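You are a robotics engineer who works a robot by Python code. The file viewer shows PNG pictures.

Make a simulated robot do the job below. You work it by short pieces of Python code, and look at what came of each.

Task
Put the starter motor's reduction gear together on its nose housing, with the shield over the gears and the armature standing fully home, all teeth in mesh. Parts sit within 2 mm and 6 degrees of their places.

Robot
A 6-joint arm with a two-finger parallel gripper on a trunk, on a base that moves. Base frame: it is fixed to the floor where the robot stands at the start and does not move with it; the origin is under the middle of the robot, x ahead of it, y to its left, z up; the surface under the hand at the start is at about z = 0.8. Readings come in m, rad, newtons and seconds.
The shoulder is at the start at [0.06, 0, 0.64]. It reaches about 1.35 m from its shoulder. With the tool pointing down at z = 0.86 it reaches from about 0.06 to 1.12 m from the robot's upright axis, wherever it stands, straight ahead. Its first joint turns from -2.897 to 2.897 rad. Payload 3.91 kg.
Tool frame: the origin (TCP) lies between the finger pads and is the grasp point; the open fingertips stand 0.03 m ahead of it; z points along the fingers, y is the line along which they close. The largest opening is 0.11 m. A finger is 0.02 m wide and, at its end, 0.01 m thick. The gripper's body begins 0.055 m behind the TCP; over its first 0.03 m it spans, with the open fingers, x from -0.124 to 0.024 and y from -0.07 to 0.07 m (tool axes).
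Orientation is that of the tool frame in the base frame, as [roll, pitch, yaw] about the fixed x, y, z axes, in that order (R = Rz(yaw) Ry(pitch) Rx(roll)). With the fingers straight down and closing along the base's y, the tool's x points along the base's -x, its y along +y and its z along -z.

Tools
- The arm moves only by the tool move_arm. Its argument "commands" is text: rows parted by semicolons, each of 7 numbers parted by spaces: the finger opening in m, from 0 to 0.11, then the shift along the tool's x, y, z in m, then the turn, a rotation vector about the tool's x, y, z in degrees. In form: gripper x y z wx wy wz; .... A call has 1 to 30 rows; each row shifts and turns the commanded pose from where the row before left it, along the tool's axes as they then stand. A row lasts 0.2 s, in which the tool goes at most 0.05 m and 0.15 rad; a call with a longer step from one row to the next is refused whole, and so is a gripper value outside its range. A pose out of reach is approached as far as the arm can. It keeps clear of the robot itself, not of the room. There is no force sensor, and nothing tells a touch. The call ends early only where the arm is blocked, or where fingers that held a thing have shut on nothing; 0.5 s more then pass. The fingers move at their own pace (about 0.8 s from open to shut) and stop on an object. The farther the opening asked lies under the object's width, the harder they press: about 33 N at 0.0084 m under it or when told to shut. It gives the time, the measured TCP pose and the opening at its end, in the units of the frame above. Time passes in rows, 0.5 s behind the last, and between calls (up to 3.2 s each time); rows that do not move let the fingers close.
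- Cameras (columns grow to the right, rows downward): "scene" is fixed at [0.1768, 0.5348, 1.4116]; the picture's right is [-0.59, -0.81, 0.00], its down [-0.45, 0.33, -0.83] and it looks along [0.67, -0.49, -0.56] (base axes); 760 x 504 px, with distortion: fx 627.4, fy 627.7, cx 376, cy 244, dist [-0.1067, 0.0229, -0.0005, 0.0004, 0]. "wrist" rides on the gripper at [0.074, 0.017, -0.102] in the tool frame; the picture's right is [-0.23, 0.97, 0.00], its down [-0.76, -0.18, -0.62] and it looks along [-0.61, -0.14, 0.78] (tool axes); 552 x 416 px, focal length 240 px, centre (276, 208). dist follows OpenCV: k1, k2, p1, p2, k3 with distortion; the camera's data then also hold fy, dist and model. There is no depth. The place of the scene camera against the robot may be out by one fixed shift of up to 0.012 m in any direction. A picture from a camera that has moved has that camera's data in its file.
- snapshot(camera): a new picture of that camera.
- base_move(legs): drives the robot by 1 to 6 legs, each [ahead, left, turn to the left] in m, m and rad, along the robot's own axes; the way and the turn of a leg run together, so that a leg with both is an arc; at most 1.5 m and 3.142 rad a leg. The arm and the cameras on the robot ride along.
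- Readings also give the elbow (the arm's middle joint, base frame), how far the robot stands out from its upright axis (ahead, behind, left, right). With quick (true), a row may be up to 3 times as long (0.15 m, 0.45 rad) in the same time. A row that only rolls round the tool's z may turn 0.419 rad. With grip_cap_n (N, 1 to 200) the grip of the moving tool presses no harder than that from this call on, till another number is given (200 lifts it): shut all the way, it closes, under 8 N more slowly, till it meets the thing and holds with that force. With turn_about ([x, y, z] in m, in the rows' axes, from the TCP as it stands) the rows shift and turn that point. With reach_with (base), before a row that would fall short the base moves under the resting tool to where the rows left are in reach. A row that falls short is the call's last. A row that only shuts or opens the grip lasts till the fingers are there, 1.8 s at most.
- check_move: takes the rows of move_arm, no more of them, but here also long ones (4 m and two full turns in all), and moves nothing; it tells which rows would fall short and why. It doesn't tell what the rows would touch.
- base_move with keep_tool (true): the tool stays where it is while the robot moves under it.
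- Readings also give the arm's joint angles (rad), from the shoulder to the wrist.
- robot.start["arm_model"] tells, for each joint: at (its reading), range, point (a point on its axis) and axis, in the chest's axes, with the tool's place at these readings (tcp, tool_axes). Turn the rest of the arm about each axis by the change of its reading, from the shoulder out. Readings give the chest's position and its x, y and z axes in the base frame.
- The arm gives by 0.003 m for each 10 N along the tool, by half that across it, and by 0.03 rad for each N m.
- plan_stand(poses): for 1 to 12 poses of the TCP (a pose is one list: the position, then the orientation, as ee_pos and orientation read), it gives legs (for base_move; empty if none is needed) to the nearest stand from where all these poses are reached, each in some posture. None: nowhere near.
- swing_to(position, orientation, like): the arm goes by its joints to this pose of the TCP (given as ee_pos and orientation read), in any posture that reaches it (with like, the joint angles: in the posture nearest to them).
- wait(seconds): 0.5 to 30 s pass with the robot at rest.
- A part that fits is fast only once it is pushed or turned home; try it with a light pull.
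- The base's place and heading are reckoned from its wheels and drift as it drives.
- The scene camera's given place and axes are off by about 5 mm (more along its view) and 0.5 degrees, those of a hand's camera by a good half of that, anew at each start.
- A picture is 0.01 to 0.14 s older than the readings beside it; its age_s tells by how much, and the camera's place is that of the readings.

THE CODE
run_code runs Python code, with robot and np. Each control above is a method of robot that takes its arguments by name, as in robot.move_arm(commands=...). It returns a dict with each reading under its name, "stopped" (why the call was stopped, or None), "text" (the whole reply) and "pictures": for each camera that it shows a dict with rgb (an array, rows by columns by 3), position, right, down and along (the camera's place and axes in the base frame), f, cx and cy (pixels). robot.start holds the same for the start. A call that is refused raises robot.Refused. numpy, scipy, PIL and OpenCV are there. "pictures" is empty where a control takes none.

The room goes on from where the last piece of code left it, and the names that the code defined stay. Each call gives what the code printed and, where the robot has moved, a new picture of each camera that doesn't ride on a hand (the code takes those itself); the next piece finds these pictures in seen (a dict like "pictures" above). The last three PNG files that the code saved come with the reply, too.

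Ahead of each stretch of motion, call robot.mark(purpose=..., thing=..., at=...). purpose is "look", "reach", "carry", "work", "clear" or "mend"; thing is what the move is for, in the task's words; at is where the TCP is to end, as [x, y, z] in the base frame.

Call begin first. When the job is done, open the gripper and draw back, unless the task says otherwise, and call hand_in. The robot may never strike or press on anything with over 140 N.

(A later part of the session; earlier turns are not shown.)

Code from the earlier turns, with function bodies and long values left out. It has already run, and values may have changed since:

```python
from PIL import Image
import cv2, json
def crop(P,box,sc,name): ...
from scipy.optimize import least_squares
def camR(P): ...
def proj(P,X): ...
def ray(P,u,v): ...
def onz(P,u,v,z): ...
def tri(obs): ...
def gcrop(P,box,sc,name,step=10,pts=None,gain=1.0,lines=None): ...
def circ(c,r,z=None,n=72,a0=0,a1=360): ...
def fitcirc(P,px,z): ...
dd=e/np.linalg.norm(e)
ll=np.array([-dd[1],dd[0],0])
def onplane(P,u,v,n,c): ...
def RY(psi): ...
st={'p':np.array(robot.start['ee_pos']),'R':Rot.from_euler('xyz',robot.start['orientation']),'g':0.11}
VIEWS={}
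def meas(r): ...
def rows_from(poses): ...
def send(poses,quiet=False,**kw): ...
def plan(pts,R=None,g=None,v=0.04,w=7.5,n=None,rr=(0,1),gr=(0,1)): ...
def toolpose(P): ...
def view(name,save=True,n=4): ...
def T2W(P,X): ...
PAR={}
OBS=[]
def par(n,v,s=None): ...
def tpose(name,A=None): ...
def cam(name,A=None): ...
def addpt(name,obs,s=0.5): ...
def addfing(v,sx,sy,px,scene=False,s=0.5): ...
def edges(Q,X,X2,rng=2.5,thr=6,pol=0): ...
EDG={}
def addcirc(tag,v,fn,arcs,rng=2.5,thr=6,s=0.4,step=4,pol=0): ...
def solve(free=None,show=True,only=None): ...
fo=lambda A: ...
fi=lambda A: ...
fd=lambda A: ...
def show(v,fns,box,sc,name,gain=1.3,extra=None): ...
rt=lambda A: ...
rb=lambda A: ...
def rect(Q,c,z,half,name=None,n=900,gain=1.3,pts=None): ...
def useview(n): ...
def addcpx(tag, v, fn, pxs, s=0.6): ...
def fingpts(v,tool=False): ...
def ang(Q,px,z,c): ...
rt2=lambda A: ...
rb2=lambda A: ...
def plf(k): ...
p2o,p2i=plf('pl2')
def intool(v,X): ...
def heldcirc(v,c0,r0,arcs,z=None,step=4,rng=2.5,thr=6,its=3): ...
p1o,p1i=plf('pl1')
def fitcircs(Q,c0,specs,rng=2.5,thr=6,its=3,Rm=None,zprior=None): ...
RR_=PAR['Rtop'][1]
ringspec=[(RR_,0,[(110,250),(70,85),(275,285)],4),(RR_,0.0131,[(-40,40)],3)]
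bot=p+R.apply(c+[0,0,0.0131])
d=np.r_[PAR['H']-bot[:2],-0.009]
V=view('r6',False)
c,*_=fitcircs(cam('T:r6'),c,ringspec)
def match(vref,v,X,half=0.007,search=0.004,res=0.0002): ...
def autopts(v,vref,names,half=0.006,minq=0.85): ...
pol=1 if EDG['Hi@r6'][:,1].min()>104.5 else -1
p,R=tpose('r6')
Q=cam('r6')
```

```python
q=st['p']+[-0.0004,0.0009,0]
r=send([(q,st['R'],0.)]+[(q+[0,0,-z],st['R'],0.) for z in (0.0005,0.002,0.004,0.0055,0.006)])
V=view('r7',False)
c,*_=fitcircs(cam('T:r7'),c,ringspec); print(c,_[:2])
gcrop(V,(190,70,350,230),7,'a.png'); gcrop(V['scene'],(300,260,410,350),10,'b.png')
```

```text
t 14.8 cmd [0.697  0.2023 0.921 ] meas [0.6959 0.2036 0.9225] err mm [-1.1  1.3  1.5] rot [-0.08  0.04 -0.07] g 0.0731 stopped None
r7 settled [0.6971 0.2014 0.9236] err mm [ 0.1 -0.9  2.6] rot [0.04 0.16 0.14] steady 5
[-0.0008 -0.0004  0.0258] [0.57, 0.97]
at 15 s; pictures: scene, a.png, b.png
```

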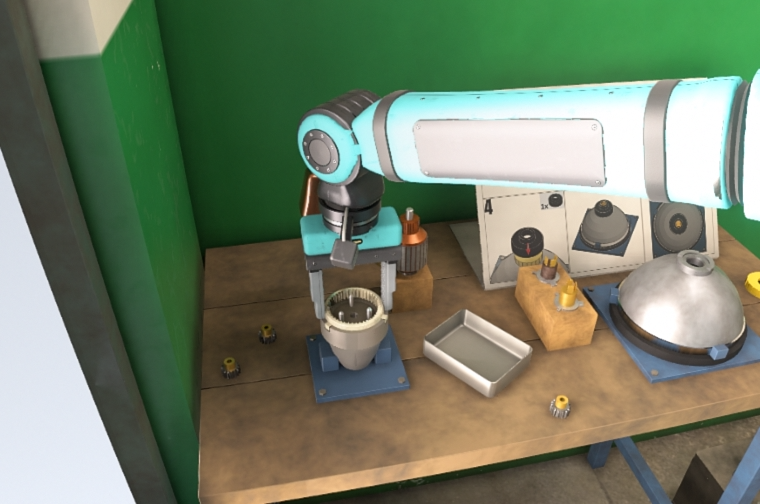

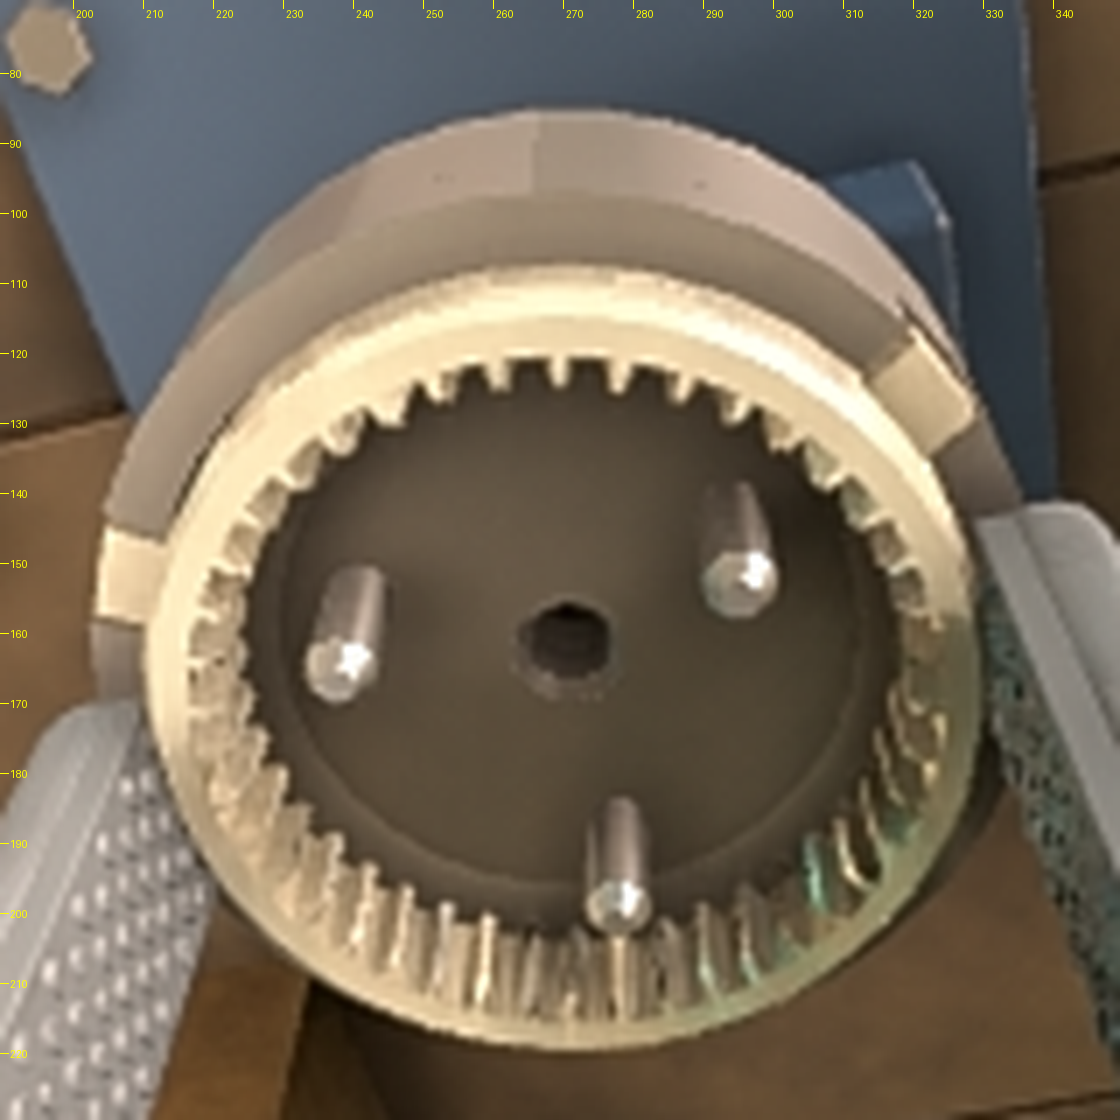

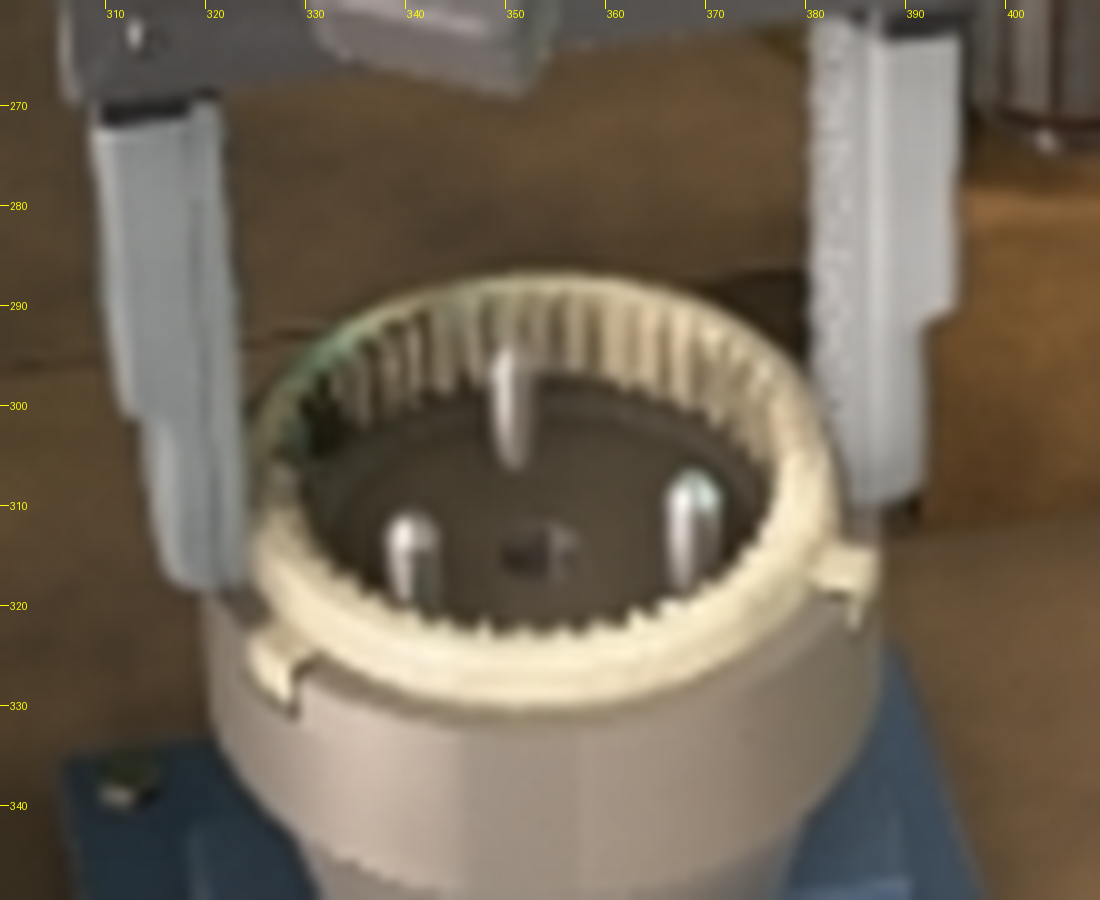

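```python
useview('r7'); autopts('r7','r5',['bolt1','bolt2','pl1','pl2','hole','platec'],minq=0.8); solve(['e_r7'],show=False)
for it in range(2):
    addcirc('Hd','r7',fd,[(-10,70),(225,320)],thr=1.,step=6,rng=2); solve(['e_r7'],show=(it==1))
p,R=tpose('r7'); print(p,(R*st['R'].inv()).as_rotvec(degrees=True),'bottom',p+R.apply([0.0004,-0.0002,0.038]),PAR['H'],PAR['Hdisc'])
Q=cam('T:r7')
for px in [(443,218),(490.5,275.5),(92,272),(55,328)]: print(px,onplane(Q,*px,[1,0,0],0.02),onplane(Q,*px,[1,0,0],0.022),onplane(Q,*px,[1,0,0],0.024))
def vline(obs):
    A=[];b=[]
    for v,px in obs:
        Q=cam(v); d=ray(Q,*px)[:2]; n=np.array([-d[1],d[0]])/np.linalg.norm(d); A.append(n); b.append(n@Q['position'][:2])
    x=np.linalg.lstsq(np.array(A),np.array(b),rcond=None)[0]; return x,x@dd[:2],x@ll[:2],np.array(A)@x-b
print(vline([('S',(101,55)),('S',(150,262)),('S',(198,442)),('h1',(485,86)),('h1',(550,108)),('start',(548,108))]))
for v,px in [('r5',(522,2)),('r5',(453,224)),('r1',(551,116)),('r1',(436,215)),('r3',(551,170)),('r3',(462,236)),('r1',(0,177)),('r1',(235,249))]:
    q=onz(cam(v),*px,PAR['zt'][0]); print(v,q@dd,q@ll)
print('pl1',PAR['pl1']@dd,PAR['pl1']@ll,'pl2',PAR['pl2']@dd,PAR['pl2']@ll)
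gcrop(VIEWS['r7']['scene'],(280,80,430,330),5,'a.png'); gcrop(VIEWS['h1'],(450,40,552,140),9,'b.png',gain=1.6)
for px in [(298,150),(302,225),(303,262),(397,150)]:
    q=onplane(cam('S'),*px,dd,p@dd); print(px,(q-p)@ll,q[2]-p[2])
```

```text
bolt1 [322.1  40.7] 0.92; bolt2 [196.2  76.5] 0.98; pl1 [474.5  98.4] 0.97; pl2 [400.9 171.4] 0.97; hole [270.6 162.3] 0.94; platec [332.3  22.5] 0.95; 
e_r7 [ 0.23  0.79 -0.32  0.38 -0.58  0.11] +- [0.22 0.22 0.26 2.07 1.9  1.22]
bad: []
[0.6974 0.2022 0.9233] [0.0574 0.1238 0.1453] bottom [0.6968 0.2022 0.8853] [0.6968 0.2024] [0.8836 0.0273]
(443, 218) [ 0.02    0.0561 -0.0527] [ 0.022   0.0548 -0.0546] [ 0.024   0.0534 -0.0565]
(490.5, 275.5) [ 0.02    0.0561 -0.0719] [ 0.022   0.0547 -0.0731] [ 0.024   0.0534 -0.0743]
(92, 272) [ 0.02   -0.0589 -0.0519] [ 0.022  -0.056  -0.0539] [ 0.024  -0.053  -0.0558]
(55, 328) [ 0.02   -0.0577 -0.0715] [ 0.022  -0.0548 -0.0727] [ 0.024  -0.052  -0.0739]
(array([0.7359, 0.4207]), np.float64(0.49212630232692317), np.float64(0.6901460578033471), array([ 0.0008, -0.0002, -0.0006, -0.0001,  0.0002, -0.0002]))
r5 0.5066363503097545 0.6804525708352952
r5 0.7430750166854915 0.682311713127013
r1 0.6269423129668007 0.6818845104915466
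r1 0.7325584450996091 0.6826737750284598
r3 0.5985180919974514 0.6813442726855409
r3 0.669301477065591 0.6819646003526394
r1 0.8659182299543264 0.30463437428165513
r1 0.8652114023511621 0.5209249378675027
pl1 0.5615663207133749 0.6407757850041615 pl2 0.6187064497233415 0.5888183057854312
(298, 150) 0.05270689692999319 0.1950053811556436
(302, 225) 0.0549370781212417 0.10222534062899813
(303, 262) 0.057401479416065236 0.0510874086656099
(397, 150) -0.053341787728979045 0.18432827831258347
at 15 s; pictures: a.png, b.png
```

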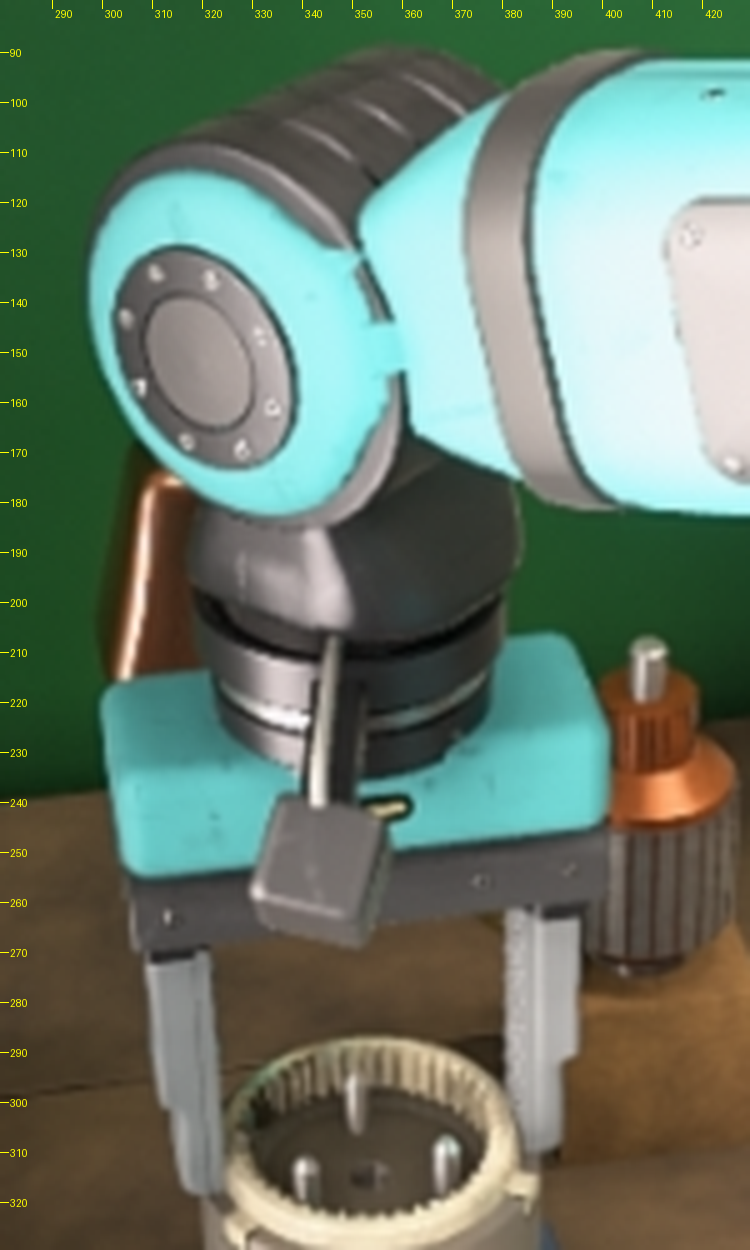

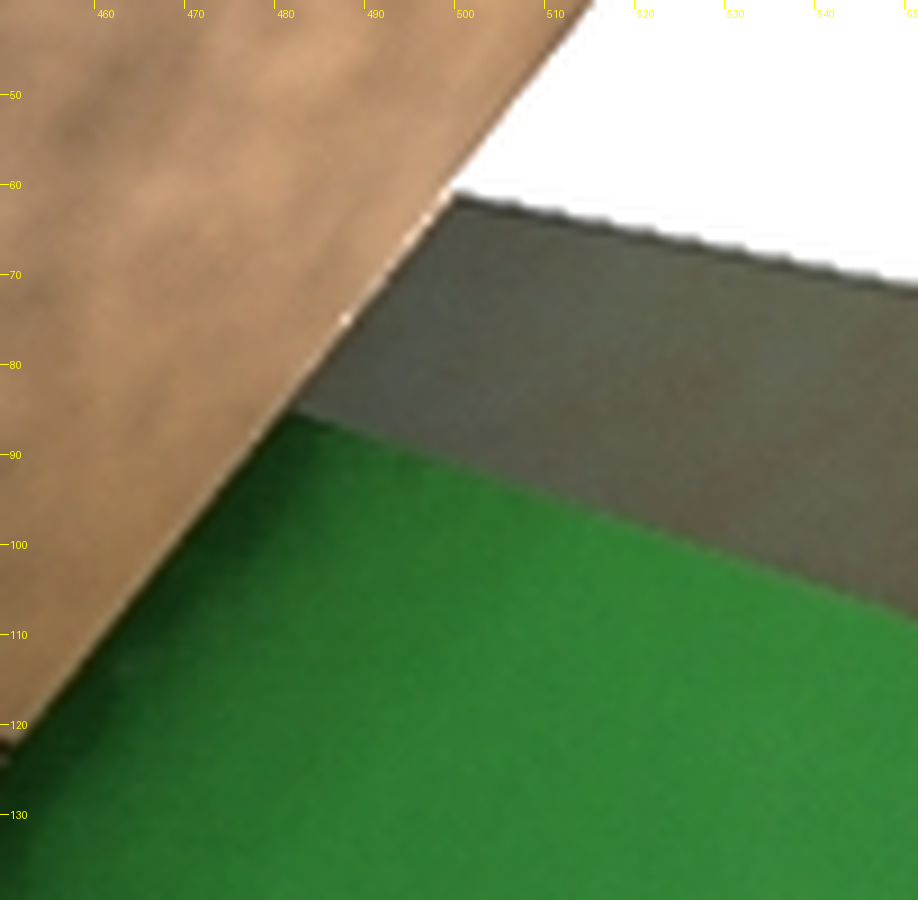

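```python
robot.mark(purpose='work',thing='ring gear',at=[0.697,0.2023,0.921])
r=send(plan([st['p']+[0,0,-0.003]],n=2))
V=view('r8',False)
def locate(v,ref,names,disc=None,**k):
    useview(v); autopts(v,ref,names,minq=0.8,**k); solve(['e_'+v],show=False)
    if disc:
        for it in range(2): addcirc('Hd',v,fd,disc,thr=1.,step=6,rng=2); solve(['e_'+v],show=False)
    p,R=tpose(v); print(v,'true',p,'-cmd mm',np.round((p-VIEWS[v]['cp'])*1000,2),np.round((R*VIEWS[v]['cR'].inv()).as_rotvec(degrees=True),2)); return p,R
p,R=locate('r8','r7',['bolt1','bolt2','pl1','pl2','hole','platec'],[(-10,70),(225,320)])
gcrop(V,(190,70,350,230),7,'a.png'); gcrop(V['scene'],(300,260,410,350),10,'b.png')
```

```text
t 15.4 cmd [0.697  0.2023 0.918 ] meas [0.6959 0.2036 0.9224] err mm [-1.1  1.3  4.4] rot [-0.03  0.01 -0.07] g 0.0731 stopped None
r8 settled [0.6971 0.2014 0.9236] err mm [ 0.1 -0.9  5.6] rot [0.1  0.14 0.17] steady 5
bolt1 [322.   40.9] 0.96; bolt2 [196.2  76.5] 0.98; pl1 [474.   98.5] 0.99; pl2 [400.8 171.5] 0.99; hole [270.2 162.3] 0.99; platec [331.9  22.6] 0.96; 
r8 true [0.6973 0.2022 0.9233] -cmd mm [ 0.33 -0.08  5.31] [0.13 0.12 0.16]
at 15 s; pictures: scene, a.png, b.png
```

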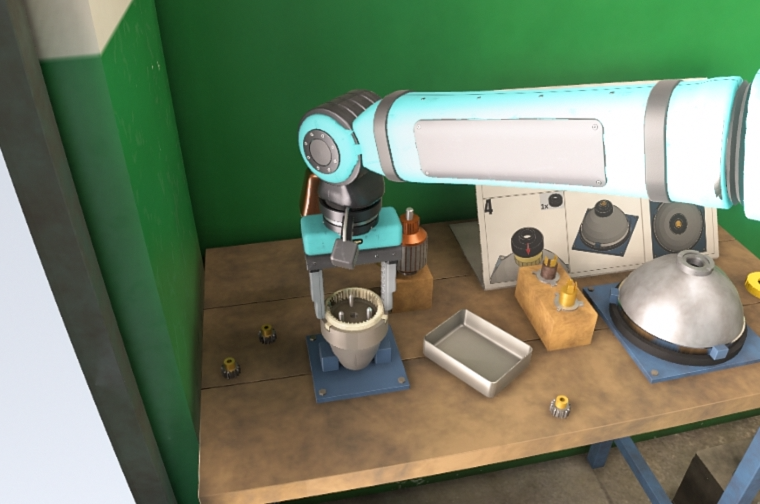

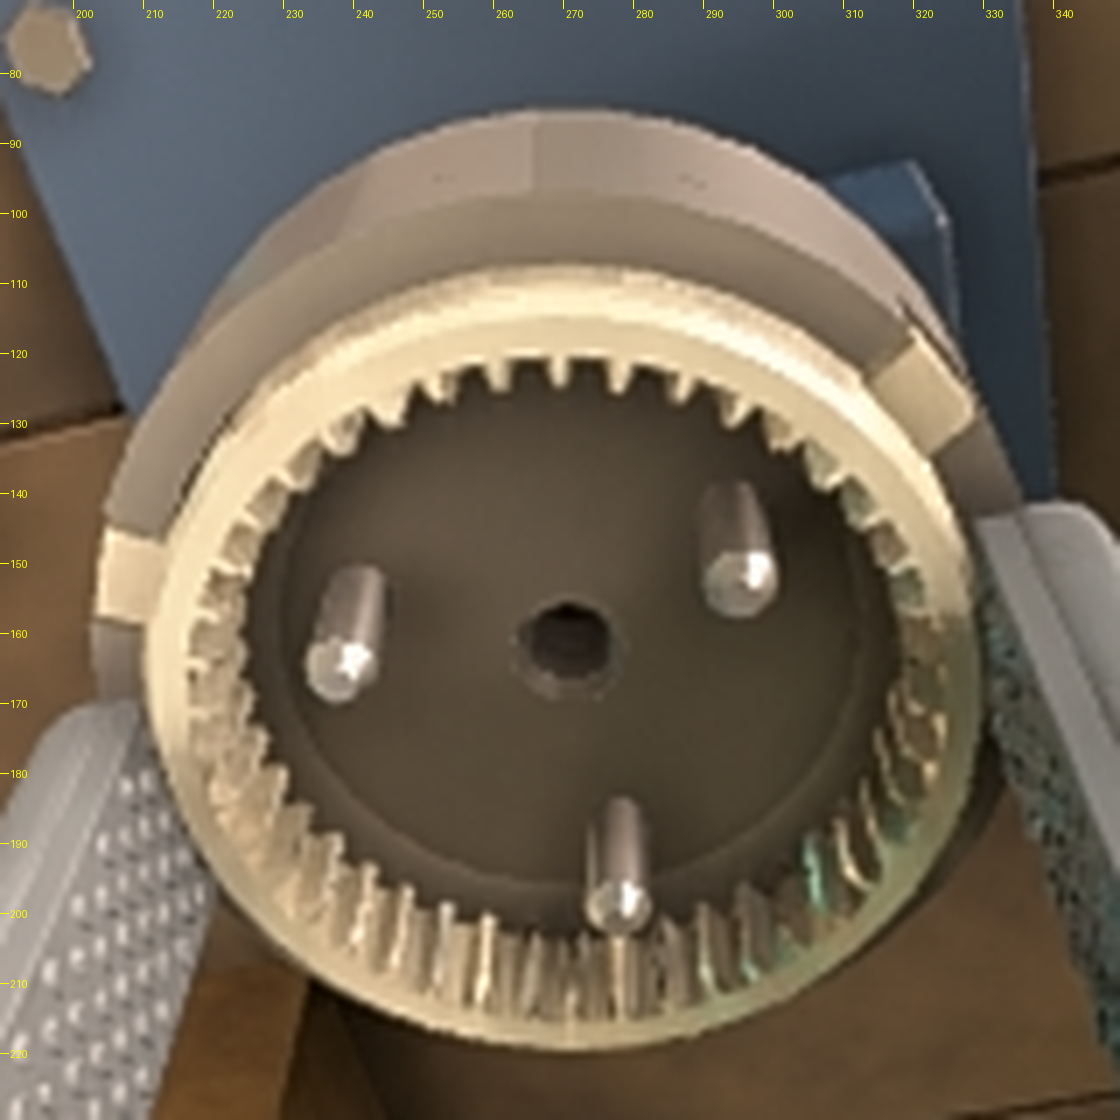

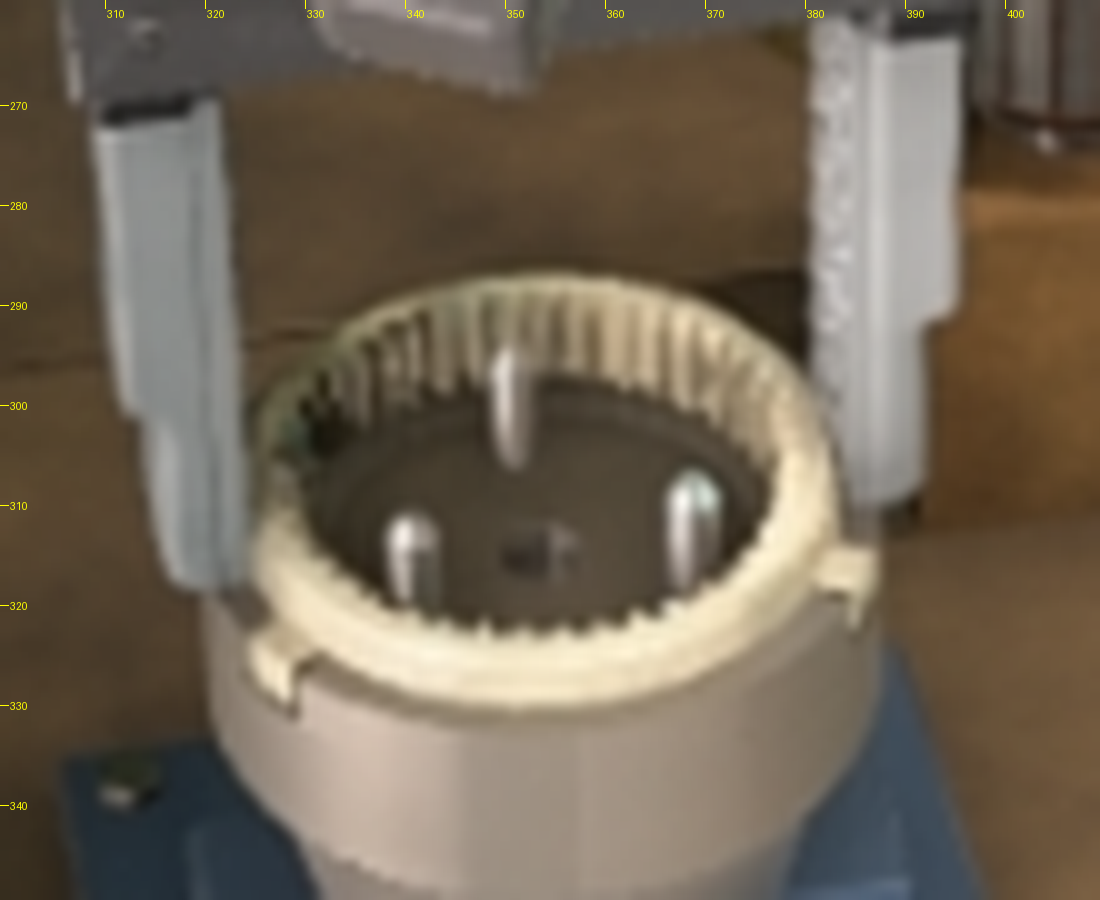

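```python
c2=PAR['pl2']; Q=cam('r1')
for z in (0.8086,0.8096,0.8106,0.8116):
    print(z,fitcirc(Q,[(471.7,46),(476.5,32.5),(483.5,25),(491.5,19.3),(500,16.6),(508,20.5),(474.5,54.5),(481,57.3)],z))
print(c2)
ims=[rect(cam(v),PAR[k],0.8106,0.018,n=600,gain=1.8) for v,k in [('r1','pl2'),('r3','pl2'),('r5','pl1'),('r7','pl1')]]
I=Image.new('RGB',(1200,1200))
for i,im in enumerate(ims): I.paste(im,((i%2)*600,(i//2)*600))
I.save('a.png')
print([ang(Q,px,0.8106,c2) for px in [(514,19),(508.7,14),(501,12.7),(490.7,15),(481.3,21.8),(472.5,31.5),(469,42),(468.5,51),(471.7,57),(477.2,60.8)]])
```

```text
0.8086 (array([0.8085, 0.2778, 0.0096]), np.float64(0.00019195976090808677))
0.8096 (array([0.8084, 0.2771, 0.0096]), np.float64(0.0001908327998442344))
0.8106 (array([0.8084, 0.2764, 0.0095]), np.float64(0.00018970583876721028))
0.8116 (array([0.8084, 0.2756, 0.0095]), np.float64(0.0001885788777025478))
[0.8084 0.2757 0.8206]
[(134.75, 12.34), (157.29, 11.68), (180.16, 11.25), (206.51, 11.39), (230.13, 11.22), (255.93, 11.56), (281.08, 10.86), (306.57, 10.81), (331.02, 10.75), (355.62, 11.33)]
at 15 s; pictures: a.png
```

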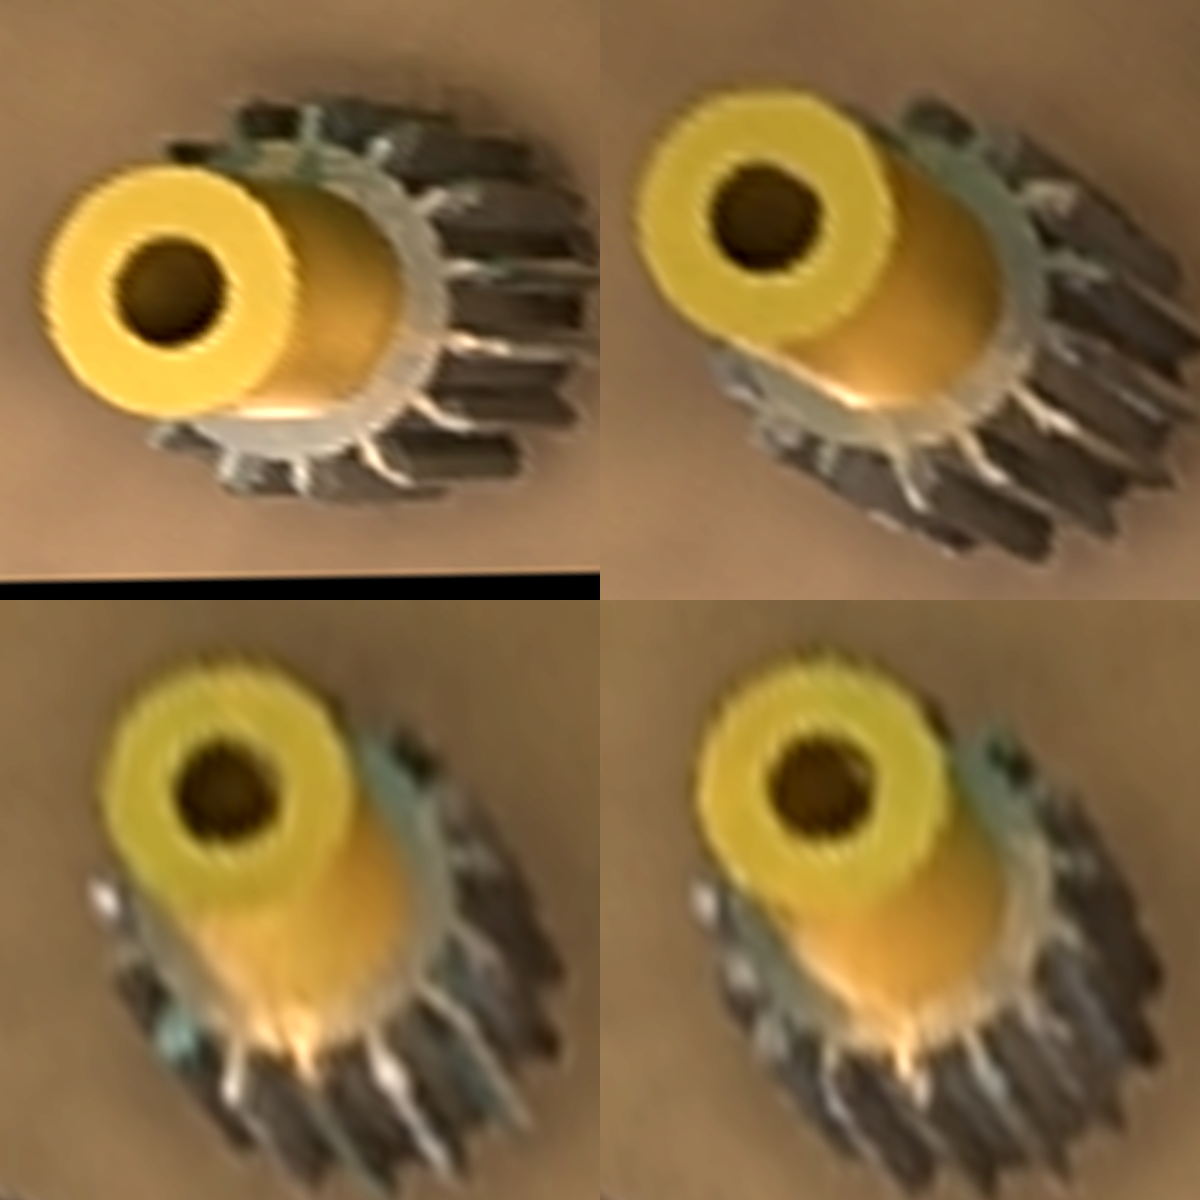

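```python
robot.mark(purpose='clear',thing='ring gear',at=[0.697,0.2023,0.924])
q=st['p']+[0,0,0.0055]
r=send([(q,st['R'],0.),(q,st['R'],0.086)])
V=view('r9',False)
robot.mark(purpose='reach',thing='first planet gear',at=[0.8084,0.2757,0.844])
r=send(plan([(0.697,0.2023,0.975),(0.8084,0.2757,0.975),(0.8084,0.2757,0.866)],g=0.032,gr=(0.3,0.8),v=0.035))
V=view('p1')
I=Image.new('RGB',(1200,1000))
for i,v in enumerate(['r8','r9']):
    gcrop(VIEWS[v],(195,80,345,225),4,'t.png'); I.paste(Image.open('t.png'),(600*i,0))
    gcrop(VIEWS[v]['scene'],(310,280,395,340),7,'t.png'); I.paste(Image.open('t.png'),(600*i,580))
import os; os.remove('t.png'); I.save('a.png')
```

```text
t 16.3 cmd [0.697  0.2023 0.9235] meas [0.6971 0.2048 0.9239] err mm [0.1 2.5 0.4] rot [-0.06  0.09 -0.07] g 0.0864 stopped None
r9 settled [0.6972 0.2032 0.9251] err mm [0.2 0.9 1.6] rot [-0.05  0.18  0.1 ] steady 5
t 18.9 cmd [0.8084 0.2757 0.866 ] meas [0.8075 0.2759 0.8671] err mm [-0.9  0.2  1.1] rot [ 0.03  0.43 -0.01] g 0.0322 stopped None
p1 settled [0.807  0.2754 0.8671] err mm [-1.4 -0.3  1.1] rot [0.15 0.25 0.04] steady 5
at 19 s; pictures: scene, w.png, a.png
```

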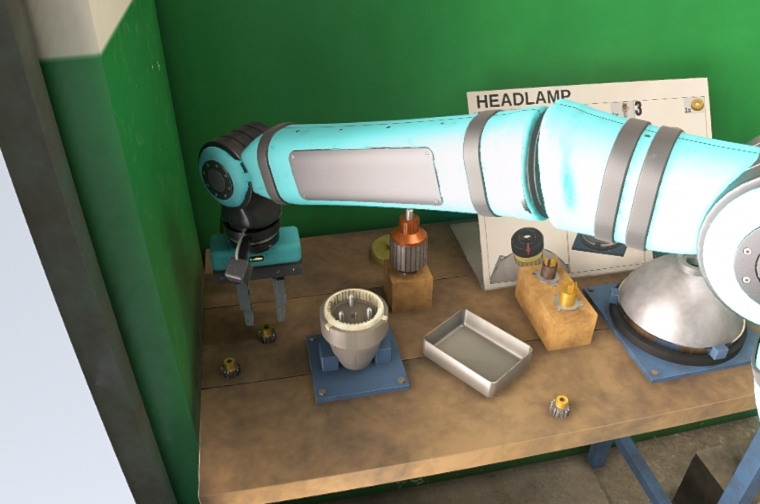

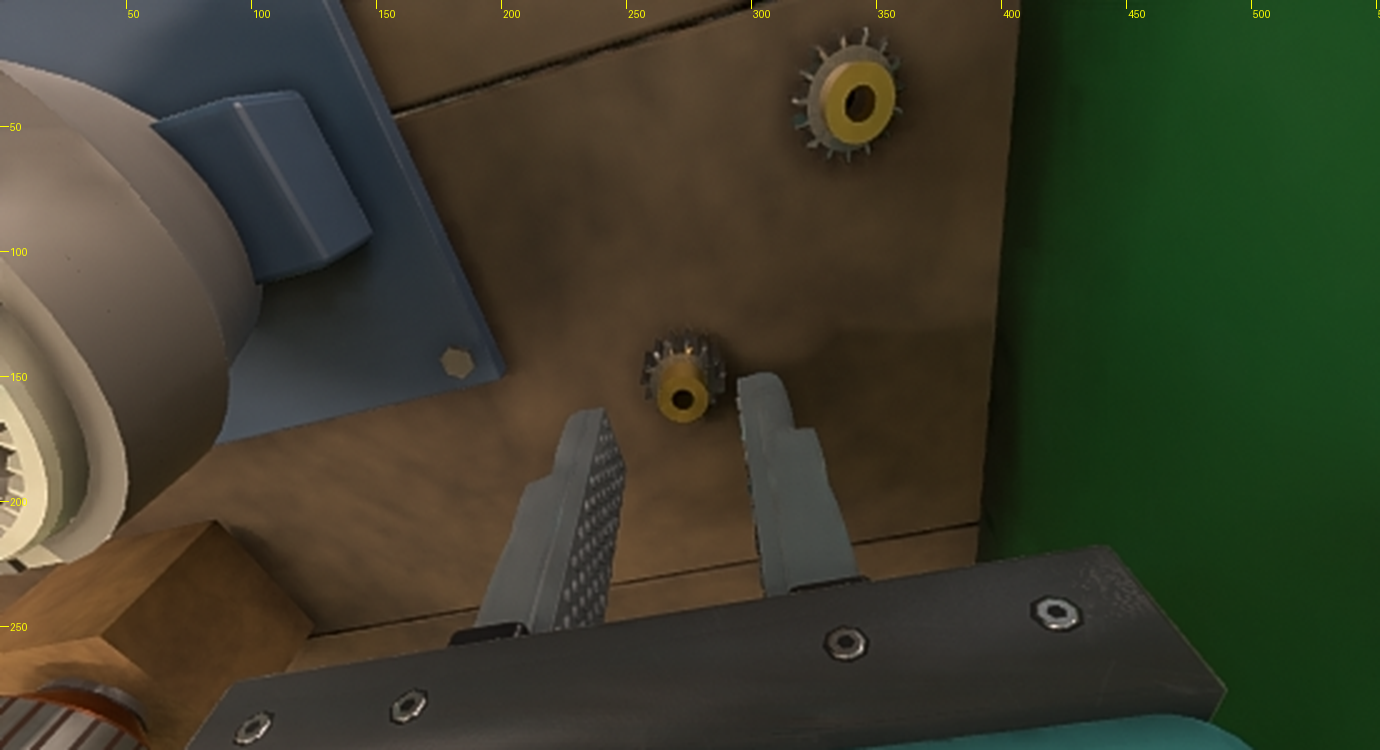

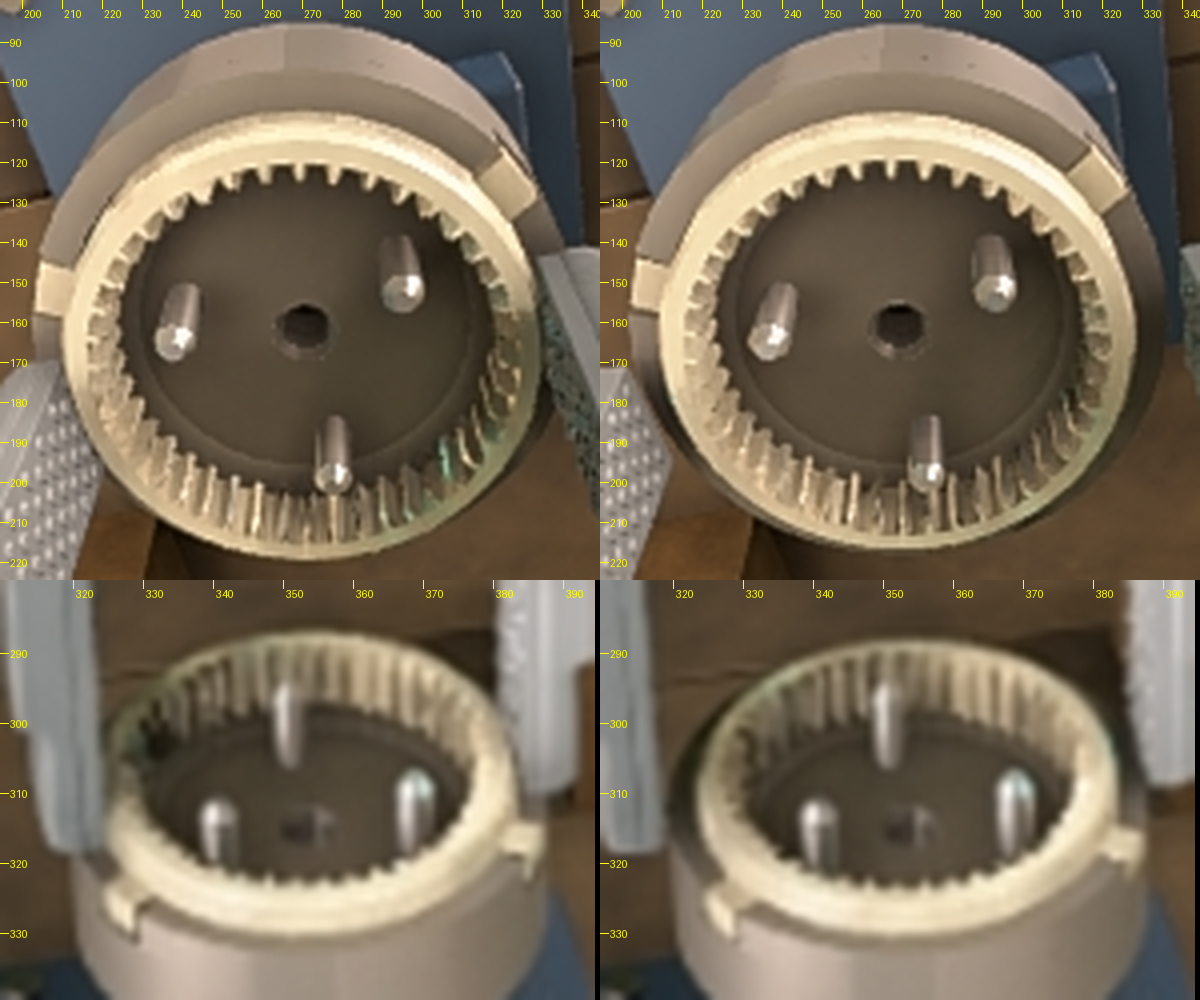

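```python
locate('r9','r8',['bolt1','bolt2','pl1','pl2','hole','platec'],[(-10,70),(225,320)])
useview('p1'); addpt('pl1',{'p1':(343.7,40.7)}); addpt('pl2',{'p1':(272.6,159.2)}); addpt('bolt3',{'p1':(182.5,144.7)}); solve(['e_p1'],show=False)
par('Rs',[*PAR['H'],0.8967]); rs=lambda A:(*A['Rs'],A['Rtop'][1])
OBS.append(('tipcontact',lambda A:np.array([(tpose('r8',A)[0][2]-A['fing'][2]-A['Hrim'][0])/0.0005])))
for it in range(2):
    addcirc('p1o','p1',p1o,[(-40,180)],step=15,rng=1.5); addcirc('p1i','p1',p1i,[(0,360)],step=30,rng=1.5)
    addcirc('p2o','p1',p2o,[(-115,65)],step=15,rng=1.5,thr=4); addcirc('p2i','p1',p2i,[(0,360)],step=30,rng=1.5)
    addcirc('Rs','r9',rs,[(-110,60)],rng=2); addcirc('Rs','S:r9',rs,[(-110,60)],rng=2,step=8)
    solve(show=(it==1))
gcrop(VIEWS['p1'],(235,120,310,200),12,'a.png',step=5,gain=1.8,pts=proj(cam('p1'),fingpts('p1'))); gcrop(VIEWS['p1'],(305,3,372,73),14,'b.png',step=5,gain=1.8)
pins=lambda z,r=0.02025,a0=-24.7:np.array([[PAR['H'][0]+r*np.cos(t),PAR['H'][1]+r*np.sin(t),z] for t in np.radians(a0+np.array([0,-120,120]))])
show('r9',[rs,fo,fd],(195,80,345,225),8,'c.png',gain=1.1,extra=np.concatenate([circ(q,0.0028,n=13) for q in np.r_[pins(PAR['Hdisc'][0]),pins(PAR['Hdisc'][0]+0.0145)]]))
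```

```text
bolt1 [320.6  41.7] 0.88; bolt2 [195.8  77. ] 0.97; pl1 [472.2  99. ] 0.98; pl2 [399.2 171.4] 0.96; hole [268.8 162. ] 0.96; platec [330.1  23.9] 0.94; 
r9 true [0.6975 0.2035 0.9248] -cmd mm [0.51 1.25 1.35] [-0.03  0.22  0.13]
wt [ 0.5   2.99 -3.06] +- [0.5  0.42 0.77]
wr [-1.07  2.23 -2.29] +- [2.32 2.26 1.8 ]
stt [14.41 -3.56 -5.01] +- [2.14 2.63 2.27]
sr [-4.56 -4.26  2.26] +- [2.57 2.66 2.31]
fing [10.    0.55 30.04] +- [0.14 0.28 0.4 ]
e_start [ 0.34  0.07  0.29 -0.41 -0.99 -1.2 ] +- [0.72 0.79 0.76 2.04 2.23 2.06]
e_h1 [-0.77  1.56 -0.07  0.53  0.39  0.28] +- [0.45 0.48 0.48 2.14 1.94 1.66]
bolt1 [670.53 270.28 809.64] +- [0.54 0.55 1.16]
bolt2 [628.43 177.3  809.74] +- [0.58 0.56 1.1 ]
pl1 [777.31 346.54 821.67] +- [0.61 0.64 0.99]
pl2 [807.7  275.65 821.33] +- [0.56 0.5  0.89]
armtop [763.14  61.54 957.24] +- [1.24 0.79 1.24]
platec [665.78 281.69 808.47] +- [0.55 0.61 1.54]
hole [695.58 202.36 884.99] +- [0.51 0.46 0.9 ]
nc1 [686.75 244.28 892.85] +- [0.69 0.68 1.23]
nc2 [737.05 189.09 892.37] +- [0.93 0.63 1.38]
H [696.02 202.42] +- [0.46 0.42]
Hrim [892.85  42.98  37.37] +- [0.71 0.16 0.14]
Hdisc [884.55  27.4 ] +- [0.74 0.1 ]
e_r1 [-0.48 -0.21 -0.48 -0.52  0.11  0.02] +- [0.53 0.51 0.51 2.53 2.67 2.01]
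lug1 [848.31 186.93 808.55] +- [0.89 0.64 1.83]
shc [862.78   7.62 827.77] +- [1.12 1.57 1.85]
Rg [876.35 154.54] +- [0.66 0.49]
Rtop [812.53  36.91] +- [0.91 0.18]
zt [799.4] +- [0.9]
pinA [713.57 193.8  902.28] +- [0.88 0.67 1.45]
pinB [679.02 190.38 902.36] +- [0.72 0.64 1.35]
pinC [693.6  222.47 901.74] +- [0.76 0.69 1.36]
e_r2 [ 0.01 -0.15 -0.57 -0.24 -0.59  0.31] +- [0.53 0.5  0.55 2.8  2.92 2.63]
Rg2 [825.04 173.56] +- [0.57 0.45]
blockc [803.57  76.66 798.74] +- [0.71 1.29 2.22]
e_r3 [ 0.25  0.35  0.36 -0.32  0.4  -0.05] +- [0.46 0.46 0.49 2.57 2.85 2.38]
bolt3 [763.42 227.86 809.56] +- [0.57 0.54 1.07]
PL [7.08 3.1 ] +- [0.04 0.03]
e_r5 [-0.71 -1.67  0.45 -1.2  -0.7  -0.25] +- [0.4  0.42 0.45 1.95 1.98 1.52]
e_r6 [ 1.29 -0.61  0.61  2.69 -0.01 -0.15] +- [0.39 0.42 0.44 2.09 1.83 1.59]
e_r7 [ 0.01  0.44 -0.35  0.09 -0.39  0.15] +- [0.42 0.43 0.44 2.23 2.1  1.6 ]
e_r8 [ 0.1   0.46 -0.35  0.69 -0.17  0.05] +- [0.42 0.42 0.43 2.24 2.11 1.6 ]
e_r9 [ 0.02 -0.   -0.17 -0.5   0.9   0.56] +- [0.42 0.42 0.42 2.18 2.13 1.61]
e_p1 [-0.03 -0.27  0.34 -0.57  0.    0.24] +- [0.45 0.51 0.54 2.93 2.96 2.63]
Rs [696.1  202.25 897.76] +- [0.73 0.59 1.01]
bad: []
at 19 s; pictures: a.png, b.png, c.png
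```

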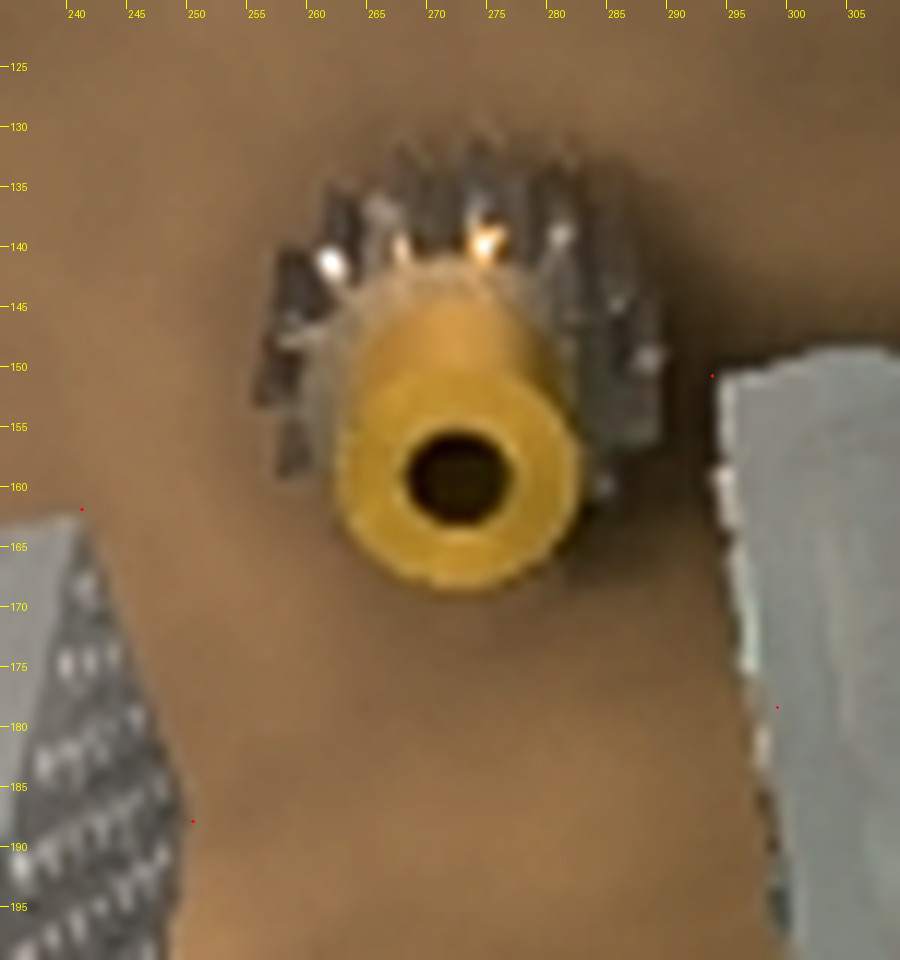

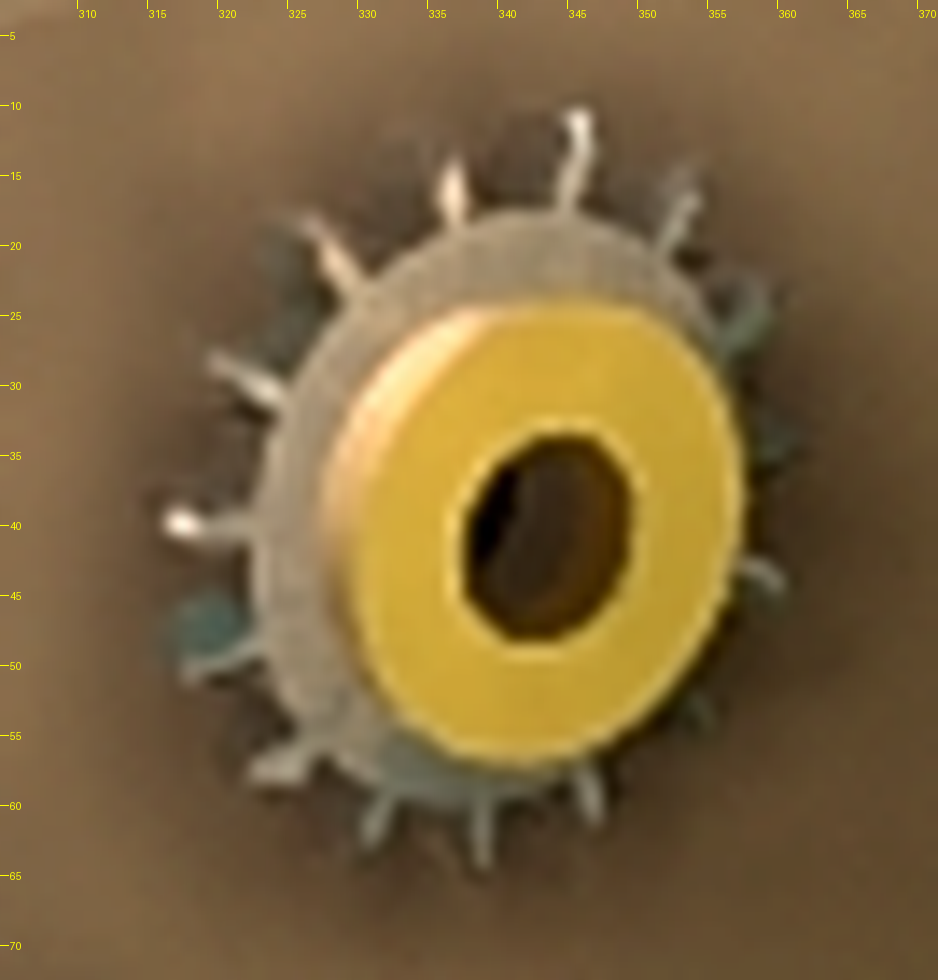

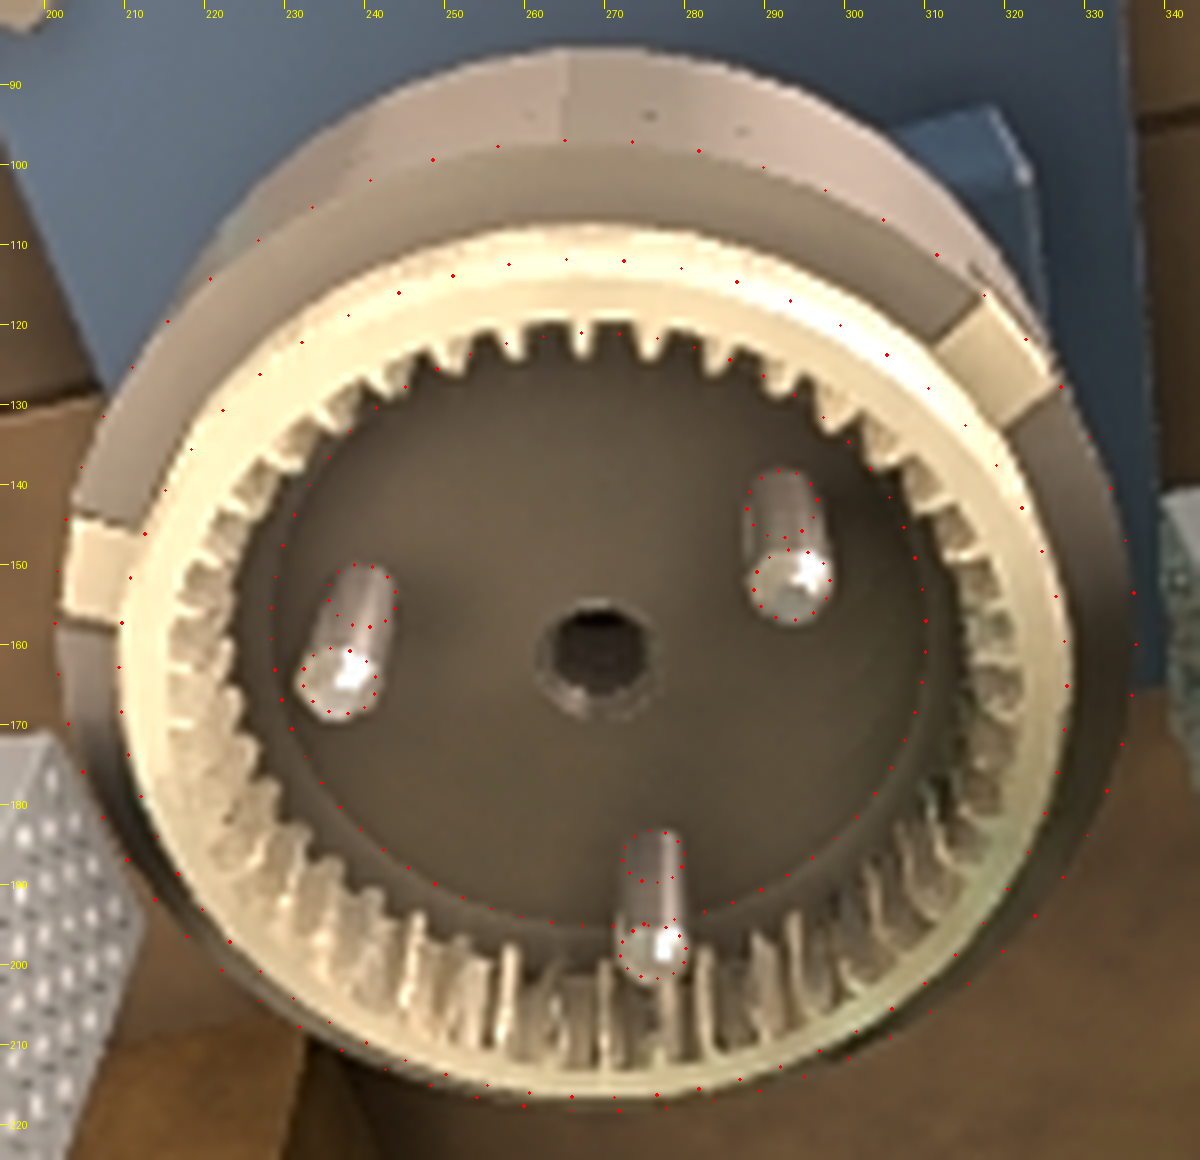

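```python
addfing('p1',1,1,(294.3,150.6)); addfing('p1',1,-1,(241.2,162.2)); addfing('p1',-1,-1,(250.2,187.7)); solve(show=['wt','wr','fing','H','pl2','e_p1'])
def phase(Q,pxs,z,c,n):
    a=np.array([ang(Q,px,z,c)[0] for px in pxs]); m=np.exp(1j*np.radians(a)*n).mean(); return round(float(np.degrees(np.angle(m))/n%(360/n)),2),round(float(abs(m)),2)
print('ring',phase(cam('r9'),[(267.2,122.5),(275.6,123),(283.7,125),(258.7,123),(251,125),(291.7,127.7)],0.8965,PAR['H'],42),(-24.7+360/84)%(360/42))
print('pl1',phase(cam('p1'),[(345,16.5),(337,17.5),(329.3,22.5),(323.7,30.5),(321,39.8),(321.7,49),(332,60),(339,60.5),(346.3,58),(358,42.8),(352.2,19.7)],PAR['pl1'][2]-0.009,PAR['pl1'],15))
print('pl2',phase(cam('r1'),[(511.5,21.5),(506.3,17),(499.5,16),(491,18.3),(482.7,24),(475.5,32.3),(471.5,41.6),(471,49.7),(473.5,55),(479,57.8)],PAR['pl2'][2]-0.009,PAR['pl2'],15),phase(cam('p1'),[(267.9,140.3),(274.7,140),(262.3,142),(259.5,147.5)],PAR['pl2'][2]-0.009,PAR['pl2'],15))
p,R=tpose('p1'); d=PAR['pl2']-(p+R.apply([0,0,0.023])); print(d, p-st['p'])
r=send(plan([st['p']+d+[0,0,0.0003]],v=0.01,g=0.026))
V=view('p2',False)
p,R=locate('p2','p1',['pl1','pl2','bolt3']); print('hub top in tool',intool('p2',PAR['pl2']))
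gcrop(V,(225,115,320,215),10,'a.png',step=5,gain=1.8)
```

```text
wt [ 0.65  3.03 -3.36] +- [0.45 0.38 0.67]
wr [-1.06  2.2  -2.2 ] +- [2.32 2.21 1.78]
fing [ 9.99  0.7  30.04] +- [0.12 0.19 0.4 ]
pl2 [807.63 275.74 821.53] +- [0.54 0.48 0.85]
H [695.94 202.48] +- [0.43 0.4 ]
e_p1 [-0.01 -0.24  0.31 -0.54  0.    0.17] +- [0.45 0.51 0.53 2.93 2.96 2.63]
bad: []
ring (5.68, 0.98) 5.299999999999999
pl1 (16.67, 0.95)
pl2 (16.28, 0.99) (14.51, 0.95)
[ 0.0008  0.0005 -0.0229] [-0.0014 -0.0005  0.0014]
t 20.4 cmd [0.8092 0.2762 0.8434] meas [0.8083 0.2769 0.8457] err mm [-0.9  0.7  2.3] rot [-0.07  0.47 -0.01] g 0.0257 stopped None
p2 settled [0.809  0.2773 0.845 ] err mm [-0.2  1.1  1.6] rot [0.02 0.39 0.09] steady 5
pl1 [350.6  42.7] 0.98; pl2 [268.9 175.4] 0.96; bolt3 [167.7 158.3] 0.97; 
p2 true [0.809  0.2764 0.8444] -cmd mm [-0.13  0.19  1.02] [0.04 0.36 0.06]
hub top in tool [ 0.0008 -0.0012  0.0229]
at 20 s; pictures: scene, a.png
```

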